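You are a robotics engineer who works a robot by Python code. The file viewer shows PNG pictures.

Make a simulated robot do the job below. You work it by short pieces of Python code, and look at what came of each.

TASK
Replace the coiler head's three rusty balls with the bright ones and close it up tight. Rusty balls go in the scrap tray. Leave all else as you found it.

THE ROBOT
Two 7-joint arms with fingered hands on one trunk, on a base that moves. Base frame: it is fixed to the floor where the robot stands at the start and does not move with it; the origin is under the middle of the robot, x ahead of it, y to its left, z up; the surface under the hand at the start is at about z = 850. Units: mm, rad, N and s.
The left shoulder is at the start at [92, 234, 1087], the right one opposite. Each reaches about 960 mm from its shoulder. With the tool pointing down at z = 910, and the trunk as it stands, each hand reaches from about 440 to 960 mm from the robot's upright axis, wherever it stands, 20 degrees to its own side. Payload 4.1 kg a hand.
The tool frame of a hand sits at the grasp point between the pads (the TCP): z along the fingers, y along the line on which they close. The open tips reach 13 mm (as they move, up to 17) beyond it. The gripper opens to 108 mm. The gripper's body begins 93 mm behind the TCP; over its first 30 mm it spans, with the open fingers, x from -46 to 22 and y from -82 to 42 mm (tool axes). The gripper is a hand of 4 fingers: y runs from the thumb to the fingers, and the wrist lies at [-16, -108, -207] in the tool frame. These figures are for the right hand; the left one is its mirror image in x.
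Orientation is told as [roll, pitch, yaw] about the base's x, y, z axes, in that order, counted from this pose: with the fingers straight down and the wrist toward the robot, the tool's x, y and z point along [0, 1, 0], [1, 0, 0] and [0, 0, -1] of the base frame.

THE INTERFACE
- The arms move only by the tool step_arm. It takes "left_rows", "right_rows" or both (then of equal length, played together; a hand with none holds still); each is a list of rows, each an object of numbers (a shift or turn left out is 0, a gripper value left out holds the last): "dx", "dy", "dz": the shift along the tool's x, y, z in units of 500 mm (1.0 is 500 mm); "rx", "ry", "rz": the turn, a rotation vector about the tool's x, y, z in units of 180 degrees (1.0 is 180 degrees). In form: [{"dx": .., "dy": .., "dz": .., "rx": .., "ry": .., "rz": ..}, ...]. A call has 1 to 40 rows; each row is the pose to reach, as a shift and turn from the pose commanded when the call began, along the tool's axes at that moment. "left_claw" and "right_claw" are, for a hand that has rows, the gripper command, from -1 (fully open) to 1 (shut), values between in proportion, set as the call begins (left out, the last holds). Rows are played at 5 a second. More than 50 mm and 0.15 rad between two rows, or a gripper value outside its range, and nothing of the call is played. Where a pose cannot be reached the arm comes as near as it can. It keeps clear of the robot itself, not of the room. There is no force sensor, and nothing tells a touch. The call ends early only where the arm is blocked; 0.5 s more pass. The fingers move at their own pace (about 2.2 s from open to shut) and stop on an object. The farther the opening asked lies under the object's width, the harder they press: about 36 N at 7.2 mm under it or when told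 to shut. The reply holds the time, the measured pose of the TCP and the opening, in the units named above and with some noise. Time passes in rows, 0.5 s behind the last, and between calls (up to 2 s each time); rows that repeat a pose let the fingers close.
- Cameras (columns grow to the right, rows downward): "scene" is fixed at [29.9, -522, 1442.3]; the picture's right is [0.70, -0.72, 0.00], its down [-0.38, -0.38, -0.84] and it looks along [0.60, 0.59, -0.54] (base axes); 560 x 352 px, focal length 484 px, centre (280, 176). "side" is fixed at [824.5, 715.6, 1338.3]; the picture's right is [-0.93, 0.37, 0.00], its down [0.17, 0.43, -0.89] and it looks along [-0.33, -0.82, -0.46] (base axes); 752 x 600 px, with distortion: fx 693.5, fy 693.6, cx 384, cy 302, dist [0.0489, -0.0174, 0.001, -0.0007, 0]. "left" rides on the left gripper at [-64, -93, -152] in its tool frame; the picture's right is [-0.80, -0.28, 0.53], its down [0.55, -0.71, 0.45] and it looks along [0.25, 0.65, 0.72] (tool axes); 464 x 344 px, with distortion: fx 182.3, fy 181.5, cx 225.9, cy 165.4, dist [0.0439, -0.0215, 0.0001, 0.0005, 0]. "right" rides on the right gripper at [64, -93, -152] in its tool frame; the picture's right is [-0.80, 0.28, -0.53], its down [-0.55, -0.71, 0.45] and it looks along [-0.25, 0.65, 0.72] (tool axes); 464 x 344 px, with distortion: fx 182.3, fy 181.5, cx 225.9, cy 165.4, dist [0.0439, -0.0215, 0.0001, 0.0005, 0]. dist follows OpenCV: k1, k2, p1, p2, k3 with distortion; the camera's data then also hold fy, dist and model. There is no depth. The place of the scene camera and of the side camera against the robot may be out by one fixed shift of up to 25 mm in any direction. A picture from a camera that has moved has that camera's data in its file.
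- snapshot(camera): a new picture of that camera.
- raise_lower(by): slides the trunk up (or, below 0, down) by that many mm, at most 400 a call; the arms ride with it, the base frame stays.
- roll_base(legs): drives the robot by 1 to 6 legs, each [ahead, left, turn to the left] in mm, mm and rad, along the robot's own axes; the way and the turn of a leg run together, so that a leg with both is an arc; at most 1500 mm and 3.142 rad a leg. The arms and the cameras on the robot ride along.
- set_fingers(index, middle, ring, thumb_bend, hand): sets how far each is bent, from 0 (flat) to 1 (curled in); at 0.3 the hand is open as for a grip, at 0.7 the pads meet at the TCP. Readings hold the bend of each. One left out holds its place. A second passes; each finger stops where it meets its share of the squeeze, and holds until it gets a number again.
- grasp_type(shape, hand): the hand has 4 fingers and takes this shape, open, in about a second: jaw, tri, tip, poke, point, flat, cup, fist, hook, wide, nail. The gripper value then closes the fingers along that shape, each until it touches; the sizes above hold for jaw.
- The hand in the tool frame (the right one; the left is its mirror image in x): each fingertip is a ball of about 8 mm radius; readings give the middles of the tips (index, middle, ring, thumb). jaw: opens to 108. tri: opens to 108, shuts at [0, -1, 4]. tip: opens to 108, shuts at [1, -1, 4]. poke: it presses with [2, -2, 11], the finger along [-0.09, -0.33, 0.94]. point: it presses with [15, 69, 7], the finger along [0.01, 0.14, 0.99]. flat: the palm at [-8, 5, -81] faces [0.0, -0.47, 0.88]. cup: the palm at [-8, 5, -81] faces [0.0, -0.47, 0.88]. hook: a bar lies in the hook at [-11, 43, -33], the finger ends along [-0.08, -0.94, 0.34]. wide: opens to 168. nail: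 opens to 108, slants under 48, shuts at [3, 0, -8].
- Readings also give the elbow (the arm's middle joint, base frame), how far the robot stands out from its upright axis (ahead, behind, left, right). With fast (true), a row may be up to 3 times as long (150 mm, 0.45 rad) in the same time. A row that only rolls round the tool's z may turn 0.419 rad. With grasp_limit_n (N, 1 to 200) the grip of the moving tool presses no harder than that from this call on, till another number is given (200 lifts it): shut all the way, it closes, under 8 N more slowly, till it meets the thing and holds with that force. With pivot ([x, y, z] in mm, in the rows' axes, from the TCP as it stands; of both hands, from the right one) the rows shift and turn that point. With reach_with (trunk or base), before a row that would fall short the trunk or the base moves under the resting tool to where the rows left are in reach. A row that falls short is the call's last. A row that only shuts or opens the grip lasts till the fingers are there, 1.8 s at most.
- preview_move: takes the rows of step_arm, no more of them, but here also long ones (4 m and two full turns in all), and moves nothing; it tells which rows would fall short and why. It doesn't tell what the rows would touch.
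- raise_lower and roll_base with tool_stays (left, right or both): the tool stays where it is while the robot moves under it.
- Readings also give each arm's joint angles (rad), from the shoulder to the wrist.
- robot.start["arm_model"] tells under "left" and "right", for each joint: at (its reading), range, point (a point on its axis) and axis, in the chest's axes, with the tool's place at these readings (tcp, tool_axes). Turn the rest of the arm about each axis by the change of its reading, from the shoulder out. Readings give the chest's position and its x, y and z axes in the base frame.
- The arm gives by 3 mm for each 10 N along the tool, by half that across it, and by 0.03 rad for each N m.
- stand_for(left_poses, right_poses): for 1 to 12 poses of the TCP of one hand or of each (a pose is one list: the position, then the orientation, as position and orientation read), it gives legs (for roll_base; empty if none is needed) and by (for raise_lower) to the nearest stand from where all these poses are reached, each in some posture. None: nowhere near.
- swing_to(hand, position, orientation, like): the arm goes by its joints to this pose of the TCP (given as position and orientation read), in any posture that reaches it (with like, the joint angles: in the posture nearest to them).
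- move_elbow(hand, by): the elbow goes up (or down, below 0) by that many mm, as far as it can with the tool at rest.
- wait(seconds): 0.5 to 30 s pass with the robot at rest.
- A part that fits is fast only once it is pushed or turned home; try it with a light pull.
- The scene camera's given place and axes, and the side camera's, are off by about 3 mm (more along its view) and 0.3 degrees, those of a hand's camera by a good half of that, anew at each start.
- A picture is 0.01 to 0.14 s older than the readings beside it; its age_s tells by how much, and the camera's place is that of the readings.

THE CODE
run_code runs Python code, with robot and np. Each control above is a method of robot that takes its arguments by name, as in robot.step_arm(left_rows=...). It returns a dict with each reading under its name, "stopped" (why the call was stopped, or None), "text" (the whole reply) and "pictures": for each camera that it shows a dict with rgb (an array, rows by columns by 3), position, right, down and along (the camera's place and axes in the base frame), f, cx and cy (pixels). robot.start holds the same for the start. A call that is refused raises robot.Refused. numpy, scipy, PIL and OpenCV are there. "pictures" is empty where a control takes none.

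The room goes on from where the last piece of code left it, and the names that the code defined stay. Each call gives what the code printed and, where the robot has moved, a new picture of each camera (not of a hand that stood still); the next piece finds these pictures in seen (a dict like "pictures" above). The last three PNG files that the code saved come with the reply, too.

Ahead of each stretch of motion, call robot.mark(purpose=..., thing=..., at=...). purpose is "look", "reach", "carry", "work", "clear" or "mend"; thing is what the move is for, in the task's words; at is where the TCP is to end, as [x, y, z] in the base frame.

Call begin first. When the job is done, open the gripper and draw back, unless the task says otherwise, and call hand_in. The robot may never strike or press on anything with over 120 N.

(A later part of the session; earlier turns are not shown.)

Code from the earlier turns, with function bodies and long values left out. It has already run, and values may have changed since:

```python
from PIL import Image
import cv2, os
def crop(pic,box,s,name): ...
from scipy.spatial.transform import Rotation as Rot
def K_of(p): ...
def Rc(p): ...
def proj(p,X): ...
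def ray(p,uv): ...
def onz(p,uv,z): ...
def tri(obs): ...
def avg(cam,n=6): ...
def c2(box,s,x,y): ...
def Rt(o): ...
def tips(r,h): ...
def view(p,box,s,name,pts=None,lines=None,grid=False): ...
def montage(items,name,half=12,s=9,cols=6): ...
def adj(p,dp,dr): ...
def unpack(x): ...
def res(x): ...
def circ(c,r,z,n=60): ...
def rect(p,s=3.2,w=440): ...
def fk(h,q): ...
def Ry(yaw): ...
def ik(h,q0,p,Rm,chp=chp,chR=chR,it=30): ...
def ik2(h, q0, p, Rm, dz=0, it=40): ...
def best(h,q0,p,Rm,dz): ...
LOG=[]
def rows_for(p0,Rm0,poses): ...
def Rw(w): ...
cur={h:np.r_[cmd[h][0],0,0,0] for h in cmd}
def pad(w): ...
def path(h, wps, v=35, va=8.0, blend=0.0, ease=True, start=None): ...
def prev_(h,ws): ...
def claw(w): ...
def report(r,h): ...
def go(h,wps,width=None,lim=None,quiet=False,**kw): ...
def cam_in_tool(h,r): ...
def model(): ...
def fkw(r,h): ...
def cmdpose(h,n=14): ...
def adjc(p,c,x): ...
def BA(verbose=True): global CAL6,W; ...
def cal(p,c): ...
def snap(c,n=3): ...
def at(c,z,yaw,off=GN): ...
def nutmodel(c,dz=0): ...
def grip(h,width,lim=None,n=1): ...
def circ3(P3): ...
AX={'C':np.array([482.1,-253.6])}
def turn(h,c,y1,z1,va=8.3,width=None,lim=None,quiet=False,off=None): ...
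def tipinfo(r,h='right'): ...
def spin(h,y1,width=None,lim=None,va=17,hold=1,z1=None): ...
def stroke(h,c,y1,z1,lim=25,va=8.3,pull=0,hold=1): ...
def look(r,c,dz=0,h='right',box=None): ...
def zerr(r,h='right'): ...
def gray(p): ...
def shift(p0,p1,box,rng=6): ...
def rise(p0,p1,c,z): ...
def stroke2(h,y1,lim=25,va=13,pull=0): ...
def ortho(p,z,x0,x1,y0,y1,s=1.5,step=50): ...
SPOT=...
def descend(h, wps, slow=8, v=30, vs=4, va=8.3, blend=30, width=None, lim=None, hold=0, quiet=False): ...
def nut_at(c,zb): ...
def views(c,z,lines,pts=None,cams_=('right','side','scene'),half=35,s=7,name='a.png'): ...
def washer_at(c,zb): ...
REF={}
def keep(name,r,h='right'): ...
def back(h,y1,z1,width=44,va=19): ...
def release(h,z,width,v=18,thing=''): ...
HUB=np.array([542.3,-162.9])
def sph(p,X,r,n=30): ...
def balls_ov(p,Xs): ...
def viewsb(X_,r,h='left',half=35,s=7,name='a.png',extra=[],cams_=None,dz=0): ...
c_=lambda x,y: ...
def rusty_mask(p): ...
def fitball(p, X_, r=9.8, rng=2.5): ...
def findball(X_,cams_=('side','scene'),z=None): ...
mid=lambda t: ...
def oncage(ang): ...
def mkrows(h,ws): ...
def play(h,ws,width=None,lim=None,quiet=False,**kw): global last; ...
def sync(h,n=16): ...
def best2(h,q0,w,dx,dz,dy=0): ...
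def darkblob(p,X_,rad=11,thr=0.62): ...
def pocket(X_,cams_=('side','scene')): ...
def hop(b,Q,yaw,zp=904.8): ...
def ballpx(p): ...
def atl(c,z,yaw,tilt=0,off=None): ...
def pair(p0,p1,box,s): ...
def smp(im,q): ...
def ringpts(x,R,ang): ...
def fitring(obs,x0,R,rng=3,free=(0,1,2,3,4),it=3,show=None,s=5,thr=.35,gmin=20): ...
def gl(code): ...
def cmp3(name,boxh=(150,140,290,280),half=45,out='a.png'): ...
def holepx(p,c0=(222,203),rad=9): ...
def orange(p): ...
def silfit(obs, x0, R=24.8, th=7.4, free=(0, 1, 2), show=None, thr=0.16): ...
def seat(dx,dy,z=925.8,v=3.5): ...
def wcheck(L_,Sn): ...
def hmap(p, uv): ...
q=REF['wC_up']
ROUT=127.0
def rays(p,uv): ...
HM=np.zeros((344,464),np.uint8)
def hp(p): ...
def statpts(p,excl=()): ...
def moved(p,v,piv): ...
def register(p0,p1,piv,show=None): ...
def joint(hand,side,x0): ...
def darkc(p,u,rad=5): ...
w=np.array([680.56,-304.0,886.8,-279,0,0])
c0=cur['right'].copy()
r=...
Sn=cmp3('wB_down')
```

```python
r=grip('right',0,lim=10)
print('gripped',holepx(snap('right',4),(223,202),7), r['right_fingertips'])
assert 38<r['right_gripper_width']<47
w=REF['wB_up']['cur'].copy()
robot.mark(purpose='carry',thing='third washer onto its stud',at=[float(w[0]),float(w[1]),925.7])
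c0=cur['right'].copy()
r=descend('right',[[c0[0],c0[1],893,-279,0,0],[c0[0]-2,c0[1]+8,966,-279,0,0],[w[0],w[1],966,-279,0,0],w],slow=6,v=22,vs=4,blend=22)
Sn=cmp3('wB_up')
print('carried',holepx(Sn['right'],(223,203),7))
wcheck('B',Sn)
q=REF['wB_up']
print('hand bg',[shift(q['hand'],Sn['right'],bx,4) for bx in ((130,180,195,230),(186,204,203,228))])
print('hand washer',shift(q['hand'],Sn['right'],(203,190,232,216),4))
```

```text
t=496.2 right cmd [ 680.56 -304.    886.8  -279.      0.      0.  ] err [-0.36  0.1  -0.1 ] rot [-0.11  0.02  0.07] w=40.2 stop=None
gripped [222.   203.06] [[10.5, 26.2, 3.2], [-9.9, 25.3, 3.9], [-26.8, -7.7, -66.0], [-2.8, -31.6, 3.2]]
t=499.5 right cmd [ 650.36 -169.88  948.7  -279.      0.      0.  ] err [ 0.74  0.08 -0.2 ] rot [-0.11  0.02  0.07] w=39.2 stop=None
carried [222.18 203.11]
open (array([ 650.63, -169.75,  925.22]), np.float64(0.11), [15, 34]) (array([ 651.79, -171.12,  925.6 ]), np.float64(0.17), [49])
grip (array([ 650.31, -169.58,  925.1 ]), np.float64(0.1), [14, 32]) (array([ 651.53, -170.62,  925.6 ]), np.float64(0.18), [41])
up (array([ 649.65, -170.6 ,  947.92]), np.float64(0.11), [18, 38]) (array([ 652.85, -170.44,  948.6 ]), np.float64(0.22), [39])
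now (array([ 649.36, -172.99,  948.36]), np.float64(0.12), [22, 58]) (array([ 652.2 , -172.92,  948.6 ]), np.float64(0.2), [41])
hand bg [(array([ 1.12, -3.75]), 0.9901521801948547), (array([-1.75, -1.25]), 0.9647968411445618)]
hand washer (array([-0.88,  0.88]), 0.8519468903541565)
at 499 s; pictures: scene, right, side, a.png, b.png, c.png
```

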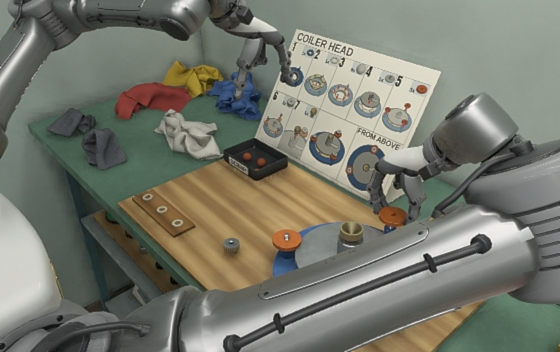

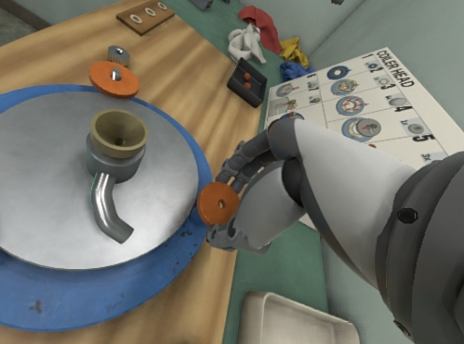

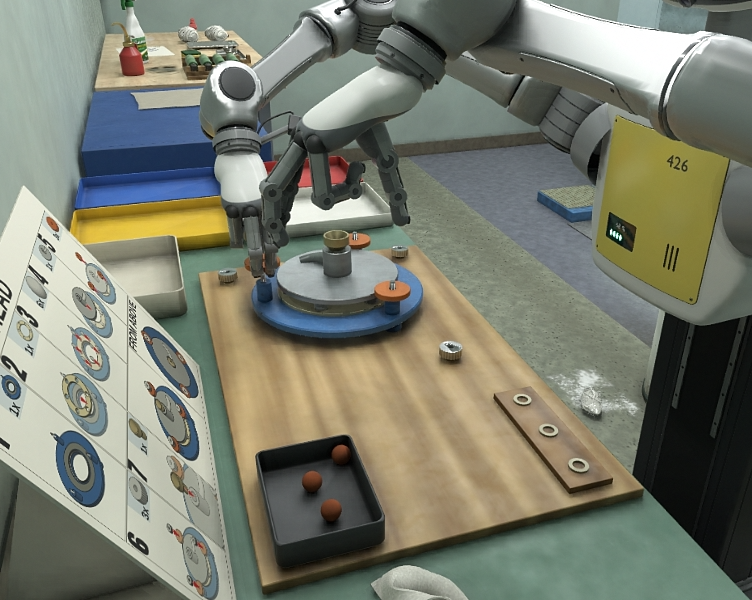

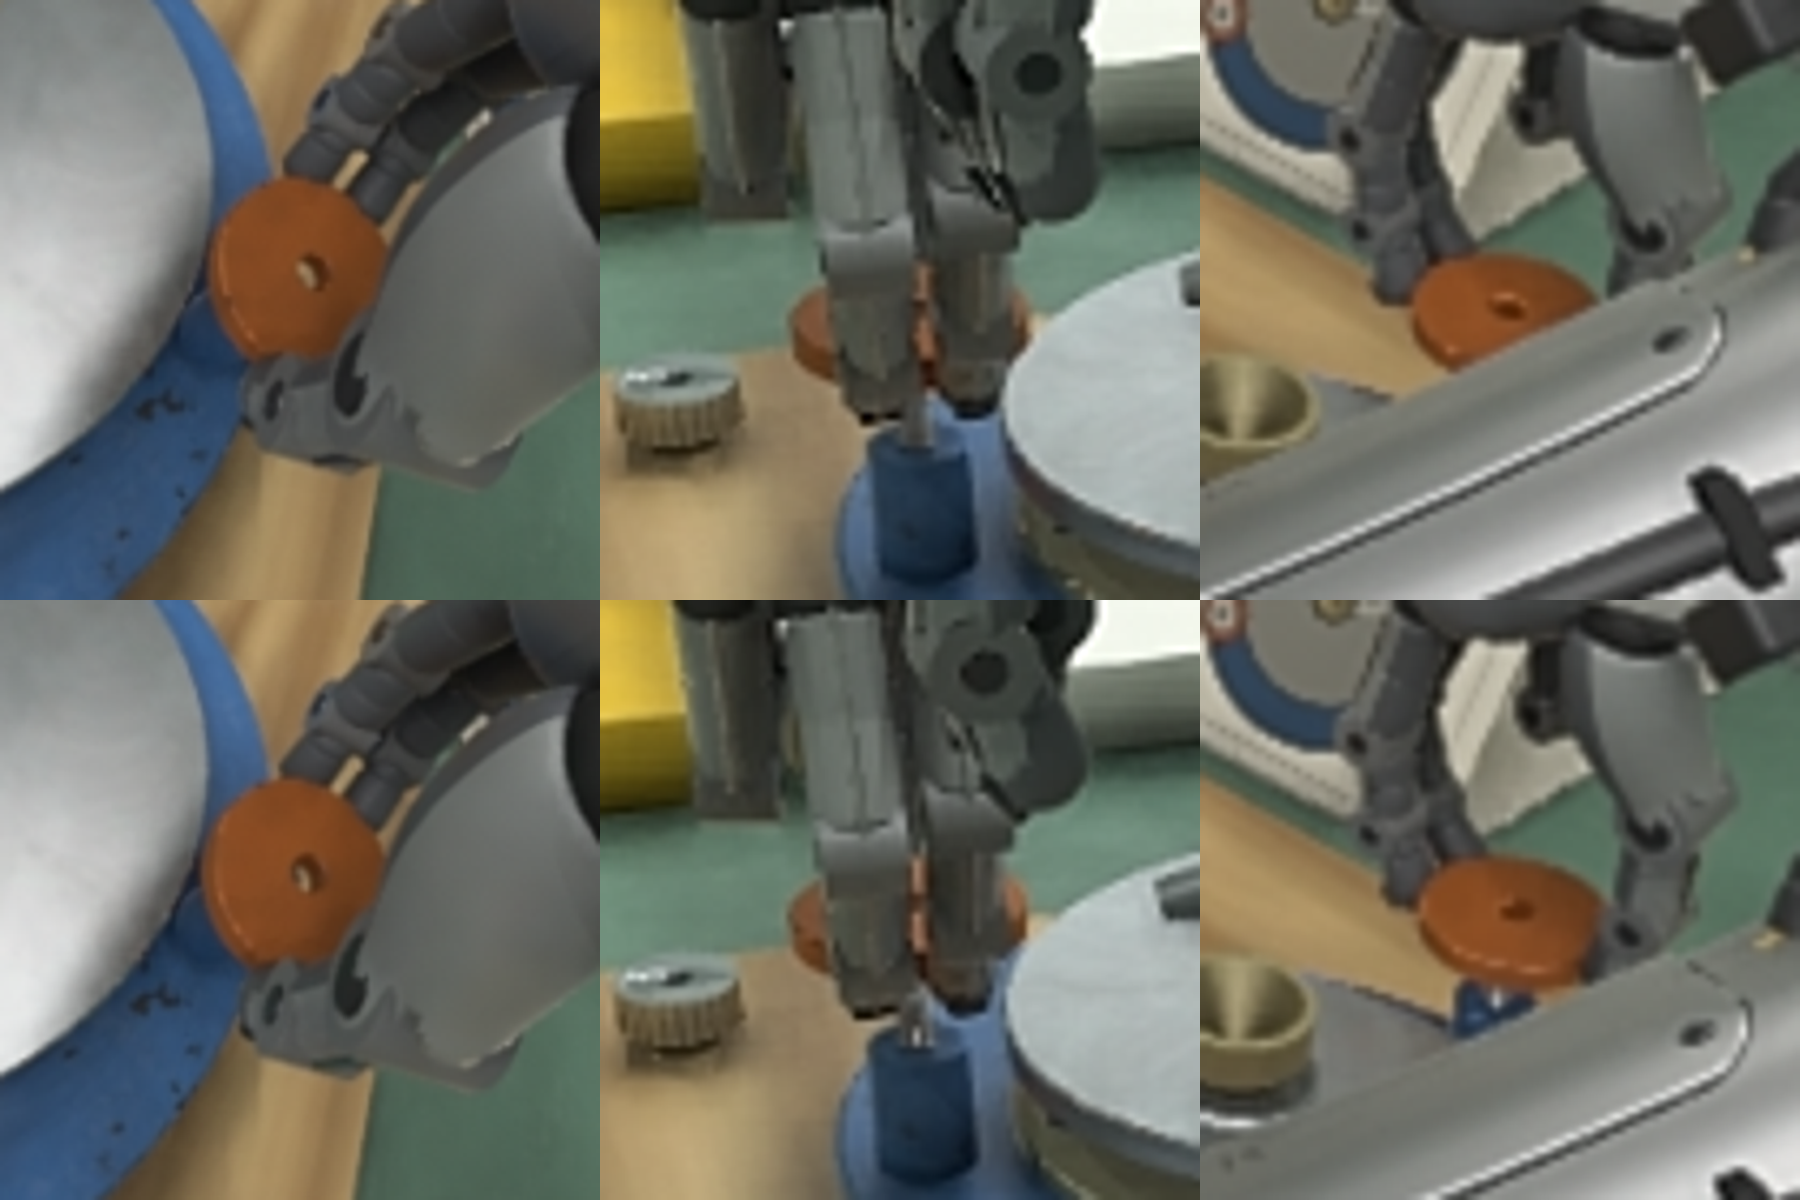

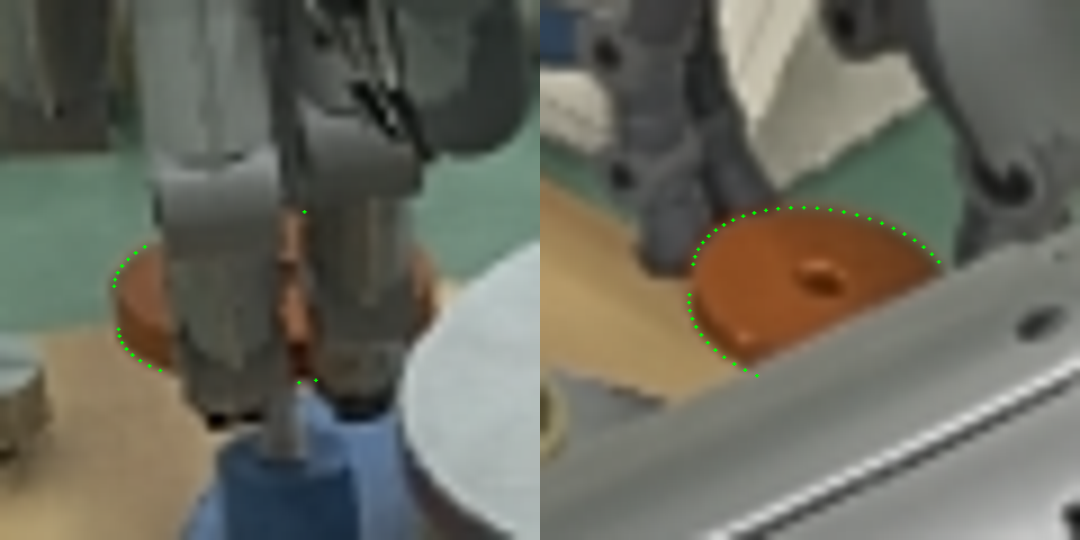

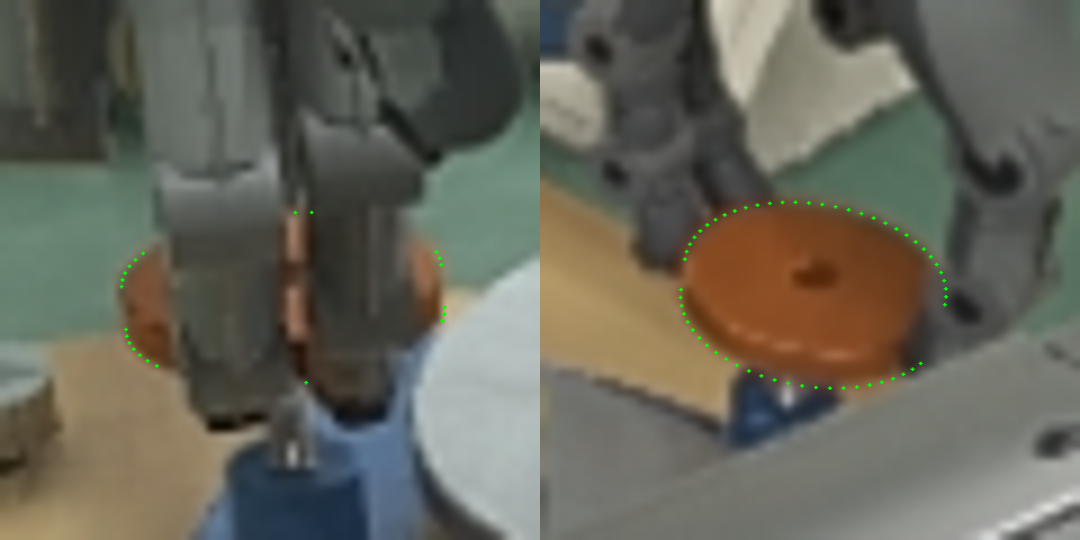

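```python
r=seat(0.7,3.1,925.3)
print(zerr(r))
Sn=cmp3('wB_grip')
print('now',silfit([(Sn['side'],None),(Sn['scene'],None)],[650.5,-169.7,925.5],show='c.png'))
```

```text
t=501.6 right cmd [ 651.06 -166.78  925.3  -279.      0.      0.  ] err [-0.36 -1.12  0.7 ] rot [-0.13 -0.1   0.07] w=39.0 stop=None
(np.float64(0.7000000000000455), np.float64(-0.5))
now (array([ 649.84, -169.79,  926.45]), np.float64(0.13), [15, 47])
at 502 s; pictures: scene, right, side, a.png, c.png
```

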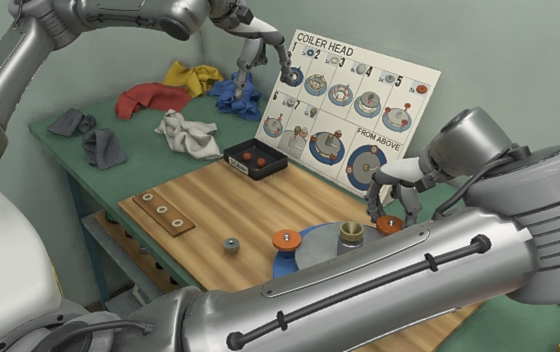

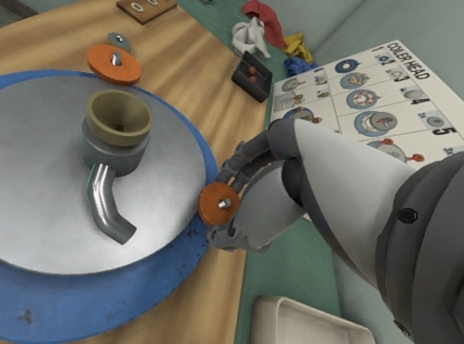

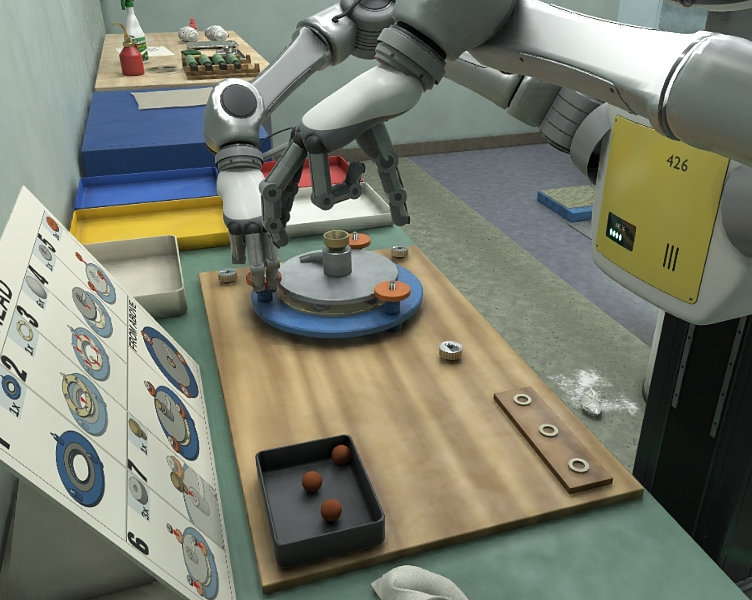

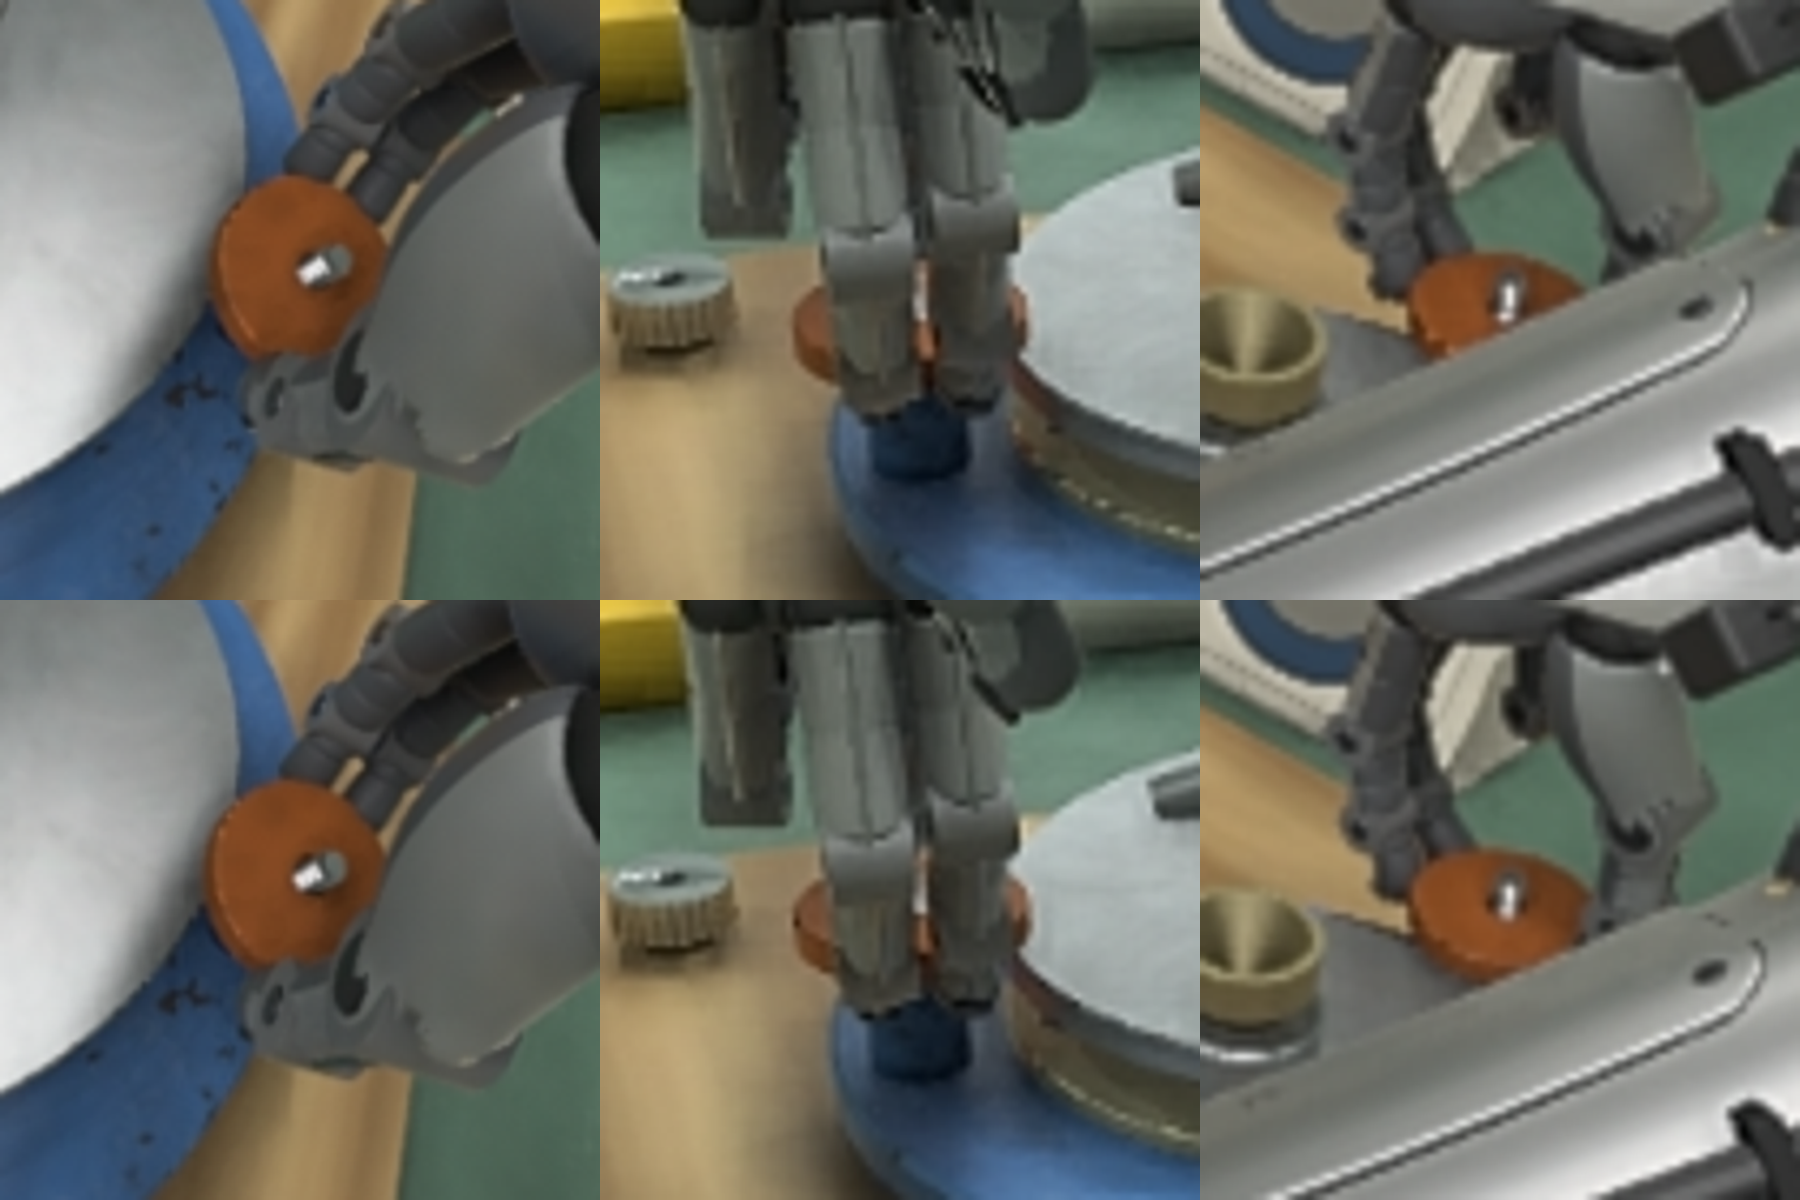

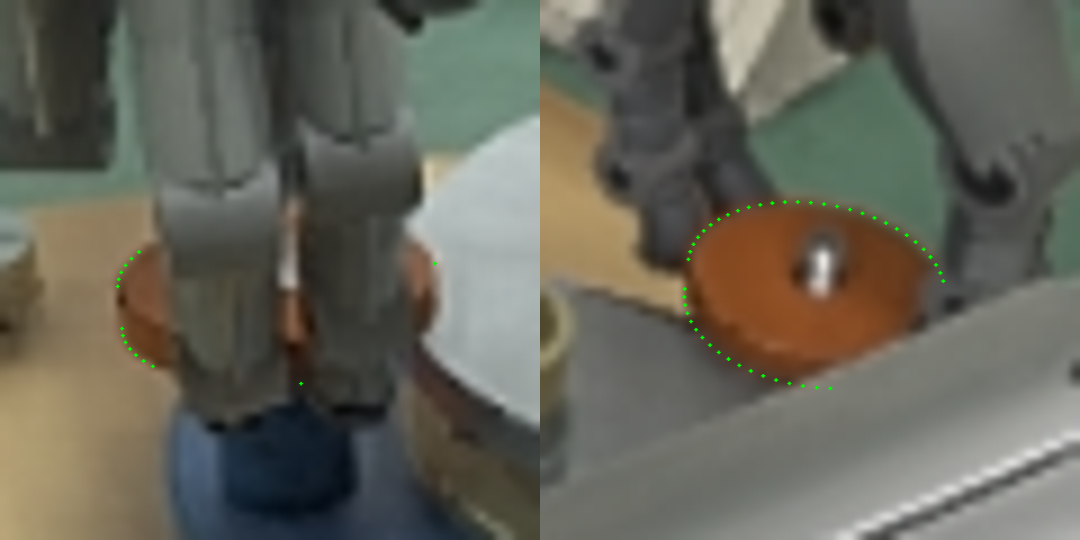

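```python
r=play('right',[cur['right']+[0,0,-1.0,0,0,0]],quiet=True)
r=release('right',958,62,thing='third washer')
for i,l in enumerate(LOG):
    if l[0]=='right' and l[2]['t']<330:
        print(i,l[2]['t'],l[1][:4],np.round(np.array(l[2]['right_position'])-l[1][:3],1),round((np.degrees(l[2]['right_orientation'][2])-l[1][3]+180)%360-180,1),l[2]['right_gripper_width'])
ims=[]
for k in 'BCA':
    c=SPOT['n'+k]; ims.append(views(c,872,nut_at(c,862.5),cams_=('right','side','scene'),half=22,s=9,name=None))
Image.fromarray(np.vstack(ims)).save('a.png')
```

```text
0 7.3 [ 482.4  -254.01 1005.   -210.  ] [-4.1  1.8  0.7] 0.1 46.6
1 8.6 [ 482.24 -254.16  942.3  -210.  ] [-0.3 -0.1 -0.5] 0.1 46.6
2 10.5 [ 482.24 -254.16  942.3  -210.  ] [-0.7  0.4 -0.6] 0.0 19.1
3 13.4 [ 482.5  -254.06  942.5  -130.  ] [-0.9 -0.1 -0.6] -0.2 17.8
4 18.1 [ 481.89 -253.03  943.2    30.  ] [ 0.5 -1.   0. ] -0.0 17.4
5 22.9 [ 481.89 -253.03  943.2  -210.  ] [ 0.7 -0.4  0.6] 0.1 45.1
6 30.6 [ 481.89 -253.03  946.4    30.  ] [ 0.3 -0.1 -1.1] -0.1 19.9
7 36.4 [ 481.89 -253.03  943.63 -270.  ] [ 1. -1. -0.] 0.0 44.0
8 45.5 [ 481.89 -253.03  947.47   30.  ] [-1.1 -1.2 -2.1] 0.1 19.6
9 51.6 [ 481.89 -253.03  944.47 -270.  ] [-0.9 -1.1  0.5] -0.1 44.5
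10 61.0 [ 481.89 -253.03  948.3    30.  ] [ 0.7  0.2 -2.4] 0.1 19.2
11 66.8 [ 481.89 -253.03  945.3  -270.  ] [-1.5 -0.2  0. ] -0.2 44.7
12 76.1 [ 481.89 -253.03  949.13   30.  ] [ 0.1 -0.9 -0.8] 0.1 18.1
13 81.5 [ 481.89 -253.03  946.53 -270.  ] [-0.2 -0.6  0.9] 0.1 45.5
14 88.2 [ 481.89 -253.03  949.93   30.  ] [-1.  -0.3 -0.1] -0.2 17.6
15 93.6 [ 481.89 -253.03  947.37 -270.  ] [ 0.8 -0.4 -0.2] 0.1 44.1
16 100.5 [ 481.89 -253.03  950.77   30.  ] [-0.5 -1.2 -1.3] 0.1 18.9
17 106.0 [ 481.89 -253.03  948.2  -270.  ] [ 0.  -0.1 -0.5] -0.2 44.5
18 113.1 [ 481.89 -253.03  951.6    30.  ] [-1.6 -0.4 -0.6] 0.3 18.3
19 114.4 [ 481.89 -253.03  960.6    30.  ] [ 0.6 -1.2  0.3] 0.1 19.6
20 118.9 [ 386.67 -290.1   879.4  -100.  ] [-1.3 -1.3  0.1] -0.0 18.8
21 121.4 [ 386.67 -290.1   915.   -100.  ] [-0.2 -0.6  0. ] 0.1 65.5
22 125.0 [ 481.26 -253.87  925.7  -208.  ] [-1.7 -1.6 -1.4] -0.2 65.5
23 126.5 [ 481.26 -253.87  925.7  -208.  ] [-1.3 -0.8 -0.3] -0.2 42.5
24 128.0 [ 481.26 -253.87  948.7  -208.  ] [-0.9 -0.2  0.3] -0.1 41.2
25 130.5 [ 386.1 -289.9  885.3 -214. ] [-0.2 -0.   1.5] -0.2 42.4
26 132.6 [ 386.1 -289.9  915.  -214. ] [ 0.1 -0.   1.3] -0.2 63.1
27 136.1 [ 650.69 -169.79  942.   -270.  ] [-1.5 -0.3 -2. ] 0.1 43.2
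28 143.2 [ 650.69 -169.79  942.     30.  ] [1.2 0.2 0.6] 0.0 20.3
29 148.9 [ 650.69 -169.79  943.03 -292.  ] [-0.3 -0.2 -0.3] -0.3 42.8
30 155.8 [ 650.69 -169.79  943.03   30.  ] [-2.4  1.8  0.6] -0.2 20.8
31 161.4 [ 650.69 -169.79  943.93 -292.  ] [ 0.6 -1.2  1. ] -0.0 43.7
32 168.7 [ 650.69 -169.79  943.93   30.  ] [ 1.1 -0.6 -0. ] 0.1 18.0
33 174.4 [ 650.69 -169.79  944.82 -292.  ] [0.  0.4 1.1] -0.0 43.7
34 181.1 [ 650.69 -169.79  944.82   30.  ] [ 0.5 -0.4 -0.1] 0.1 19.7
35 187.0 [ 650.69 -169.79  945.72 -292.  ] [ 0.  -1.2 -0.8] -0.0 45.4
36 194.3 [ 650.69 -169.79  949.72   30.  ] [0.2 0.4 0.1] -0.0 19.6
37 199.6 [ 681.92 -305.5   878.2  -110.  ] [0.7 0.1 0.3] 0.0 19.6
38 202.1 [ 681.92 -305.5   912.   -110.  ] [ 0.1  0.7 -0.4] 0.0 64.2
39 207.3 [ 650.36 -169.88  925.7  -279.  ] [ 0.4  0.4 -1.4] 0.1 64.2
40 209.0 [ 650.36 -169.88  925.7  -279.  ] [ 0.3  0.4 -0.9] 0.1 41.9
41 210.5 [ 650.36 -169.88  948.7  -279.  ] [-0.1 -0.5  0.5] 0.1 42.2
42 213.2 [ 680.56 -304.38  885.8  -279.  ] [0.  1.6 1.8] 0.1 42.2
43 215.3 [ 680.56 -304.38  914.   -279.  ] [-1.7 -1.  -0.3] 0.1 64.5
44 219.0 [ 494.76  -64.96  942.2  -284.  ] [ 0.5 -0.1 -0.5] 0.1 44.0
45 226.5 [494.76 -64.96 942.2   34.  ] [0.2 0.1 0.8] -0.0 19.4
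46 232.2 [ 494.76  -64.96  943.28 -284.  ] [1.1 0.5 0.2] -0.0 44.9
47 239.1 [494.76 -64.96 943.28  34.  ] [1.  1.1 1.2] -0.2 17.0
48 244.8 [ 494.76  -64.96  944.17 -284.  ] [1.2 0.6 0.1] -0.1 44.7
49 251.7 [494.76 -64.96 944.17  34.  ] [-0.7  0.5  1.6] 0.5 19.0
50 257.3 [ 494.76  -64.96  945.05 -284.  ] [-0.2 -0.7 -0.3] -0.3 45.6
51 264.4 [494.76 -64.96 945.05  34.  ] [0.5 0.8 1. ] 0.2 19.1
52 270.2 [ 494.76  -64.96  945.93 -284.  ] [-0.8  0.1  0.5] -0.0 44.6
53 277.3 [494.76 -64.96 949.93  34.  ] [ 0.  -0.4 -0. ] 0.2 19.9
54 280.9 [455.44  38.26 878.4   20.  ] [ 0.2  1.6 -0.2] 0.2 19.6
55 283.4 [455.44  38.26 912.    20.  ] [0.7 0.9 1.2] 0.1 63.9
56 286.3 [494.62 -64.37 925.7   33.  ] [ 0.7 -1.4 -0.4] 0.0 63.9
57 287.8 [494.62 -64.37 925.7   33.  ] [ 0.5 -1.5 -0.3] -0.2 44.6
58 289.3 [494.62 -64.37 948.7   33.  ] [-0.1 -0.5  0.1] -0.2 42.9
59 291.8 [454.71  38.25 886.6   20.  ] [0.4 2.7 1.4] -0.1 42.2
60 293.9 [454.71  38.25 916.    20.  ] [ 0.2  0.4 -0.1] -0.1 62.8
61 296.5 [ 542.6 -162.1  998.     0. ] [ 0.   1.4 -0.3] 0.2 62.8
62 298.0 [ 542.6 -162.6  945.     0. ] [ 0.1  0.1 -0.2] 0.2 62.8
63 299.7 [ 542.6 -162.6  945.     0. ] [ 0.2  0.2 -0.2] 0.2 35.7
64 302.2 [ 542.6 -162.6  975.     0. ] [ 0.2 -0.4  0.7] 0.3 27.4
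65 306.9 [ 570. -480. 1018.    0.] [ 0.   1.4 -0.6] 0.3 26.3
at 504 s; pictures: scene, right, side, a.png
```

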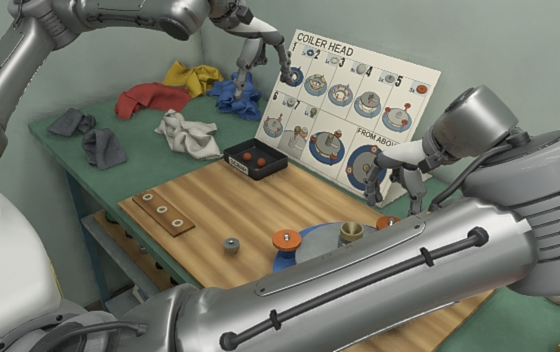

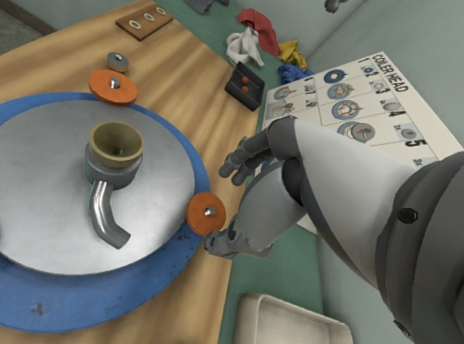

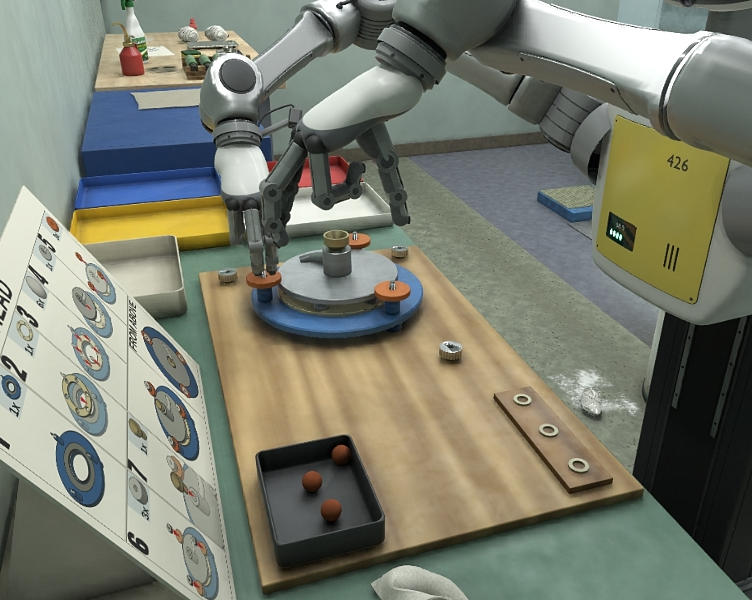

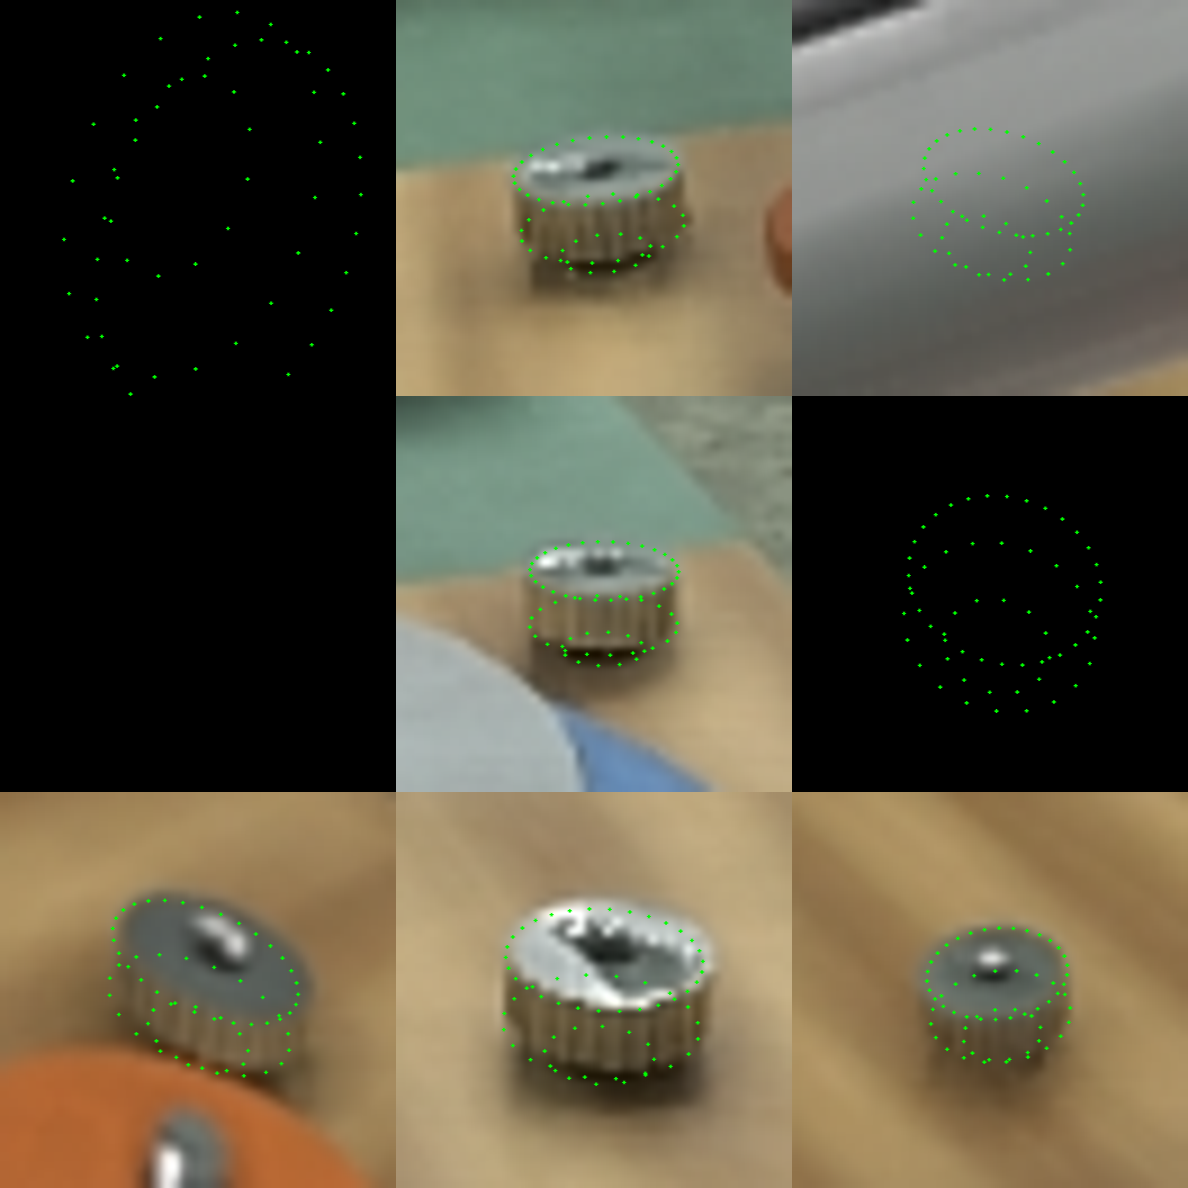

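```python
w=at(SPOT['nB'],878.2,-110); print(w)
robot.mark(purpose='reach',thing='first thumb nut',at=[float(x) for x in w[:3]])
c0=cur['right'].copy()
r=descend('right',[[c0[0]+2,c0[1]-10,968,-272,0,0],[w[0],w[1]+5,945,-125,0,0],[w[0],w[1],915,-110,0,0],w],slow=12,v=30,vs=6,blend=25,width=44)
print(zerr(r))
im=views(SPOT['nB'],875,nut_at(SPOT['nB'],862.5),pts=tips(r,'right'),half=30,s=9)
tipinfo(r)
```

```text
[ 682.11 -304.03  878.2  -110.      0.      0.  ]
t=509.7 right cmd [ 682.11 -304.03  878.2  -110.      0.      0.  ] err [ 0.69  0.63 -1.2 ] rot [-0.01  0.31 -0.24] w=43.3 stop=None
(np.float64(-1.2000000000000455), np.float64(-1.599999999999909))
   tips [[9.6, 30.7, 4.9], [-9.9, 30.4, 4.2], [-2.5, -29.7, 3.1]] axis tool [0.3  1.15] world (array([ 682.66, -304.58]), np.float64(30.978498050662786))
at 510 s; pictures: scene, right, side, a.png
```

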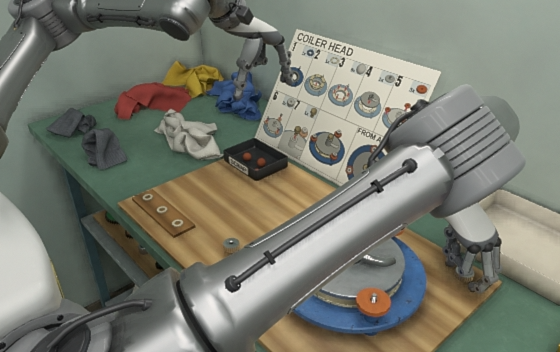

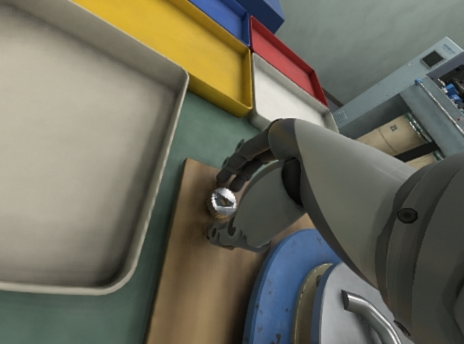

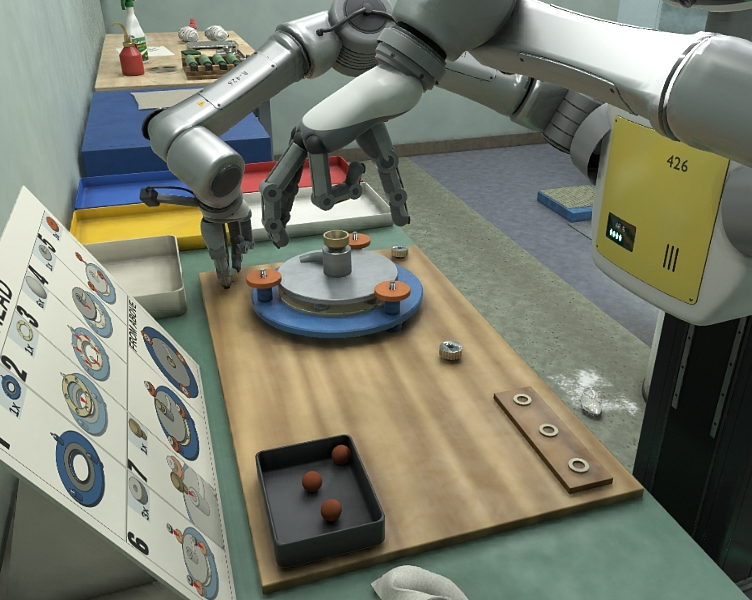

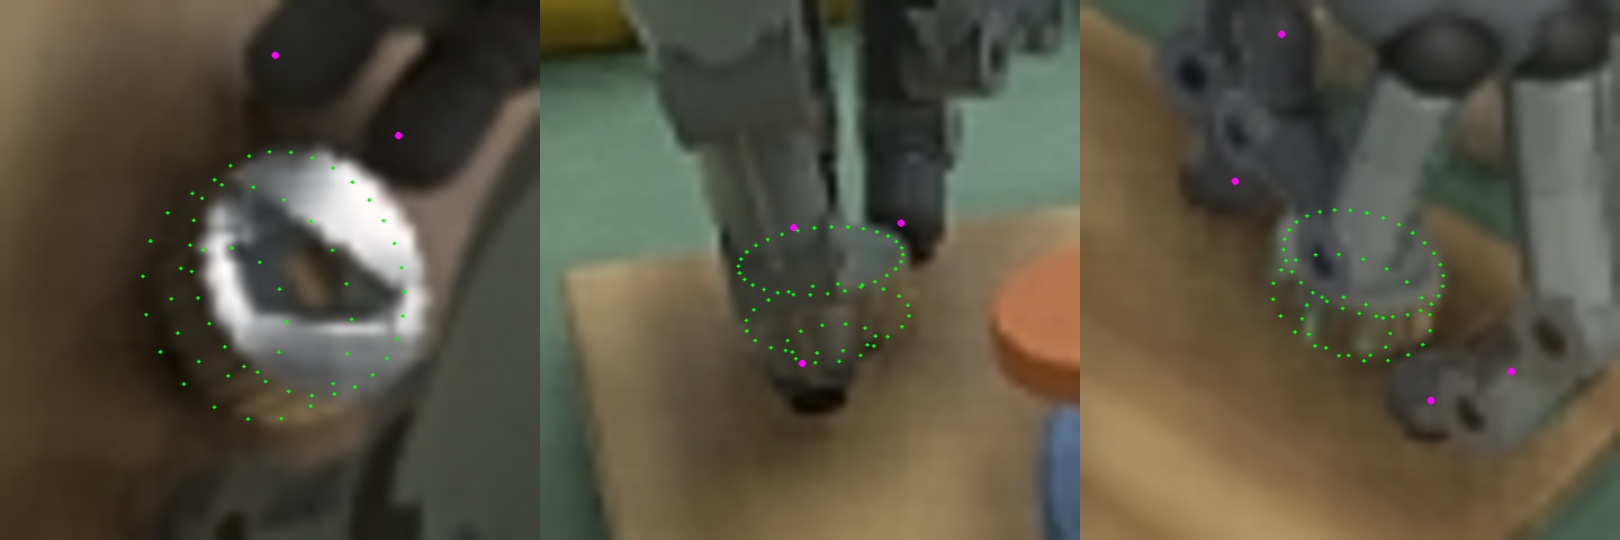

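```python
def intool(X,r,h='right'): return Rt(r[h+'_orientation']).T@(np.array(X)-np.array(r[h+'_position']))
def camtool(p):
    # tool frame as the hand camera's own data give it (noise-free relative to the picture)
    Ct=np.array([[-0.80,0.28,-0.53],[-0.55,-0.71,0.45],[-0.25,0.65,0.72]]); U,_,Vt=np.linalg.svd(Ct); Ct=U@Vt
    Rb=Rc(p).T@Ct; return p['position']-Rb@np.array([64,-93,-152.]),Rb
p=snap('right',6); NP={'B_open':p}
x,e,n=fitring([(p,np.arange(0,360,8))],[680.5,-304.5,878.9,0,0],14.5,rng=2.5,free=(0,1),show='b.png',s=12,thr=.6)
o,Rb=camtool(p); print(x,e,n,'tool',Rb.T@(x[:3]-o),o)
```

```text
[ 678.82 -305.03  878.9     0.      0.  ] 0.31 [45] tool [-1.42  2.89  0.95] [ 681.15 -302.8   879.83]
at 510 s; pictures: b.png
```

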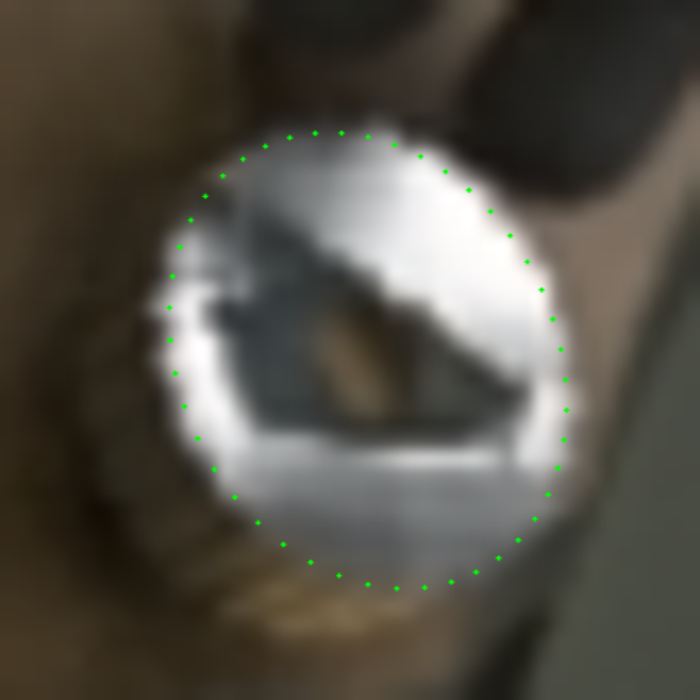

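```python
r=play('right',[cur['right']+[-1.5,-0.5,0.8,0,0,0]],width=0,lim=25,quiet=True)
r=grip('right',0,lim=25); tipinfo(r)
assert 15<r['right_gripper_width']<26
p=snap('right',6); NP['B_grip']=p
x,e,n=fitring([(p,np.arange(0,360,8))],[680,-304.5,878.9,0,0],14.5,rng=2.5,free=(0,1),show='b.png',s=12,thr=.6); print(x,e,n,intool(x[:3],r),proj(p,x[:3]))
w=at(AX['B'],956,30)
robot.mark(purpose='carry',thing='first thumb nut onto its stud',at=[float(w[0]),float(w[1]),946.])
c0=cur['right'].copy()
r=descend('right',[[c0[0],c0[1],886,-110,0,0],[c0[0]-2,c0[1]+8,972,-80,0,0],[w[0],w[1],972,25,0,0],w],slow=6,v=24,vs=4,blend=22)
Sn={k:snap(k,6) for k in ('right','side','scene')}; NP['B_hover']=Sn
im=views(AX['B'],945,nut_at(AX['B'],940.3)+washer_at(AX['B'],918.1),pts=tips(r,'right'),half=34,s=9)
tipinfo(r)
```

```text
t=511.1 right cmd [ 680.61 -304.53  879.   -110.      0.      0.  ] err [ 0.29  0.63 -0.1 ] rot [-0.01  0.31 -0.24] w=21.2 stop=None
   tips [[10.0, 16.2, 5.2], [-8.9, 16.1, 4.2], [-0.9, -21.6, 3.5]] axis tool [ 0.64 -1.57] world (array([ 682.03, -302.65]), np.float64(20.086119070825053))
[ 680.71 -305.28  878.9     0.      0.  ] 0.62 [42] [0.3  1.36 0.  ] [[222.16 200.66]]
t=515.8 right cmd [ 649.98 -170.37  956.     30.      0.      0.  ] err [ 0.32 -1.13 -1.3 ] rot [0.07 0.11 0.02] w=17.1 stop=None
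   tips [[10.0, 16.2, 5.2], [-9.0, 14.9, 4.1], [-1.0, -21.8, 2.8]] axis tool [ 1.7  -1.99] world (array([ 647.72, -171.02]), np.float64(19.993178684561105))
at 516 s; pictures: scene, right, side, b.png, a.png
```

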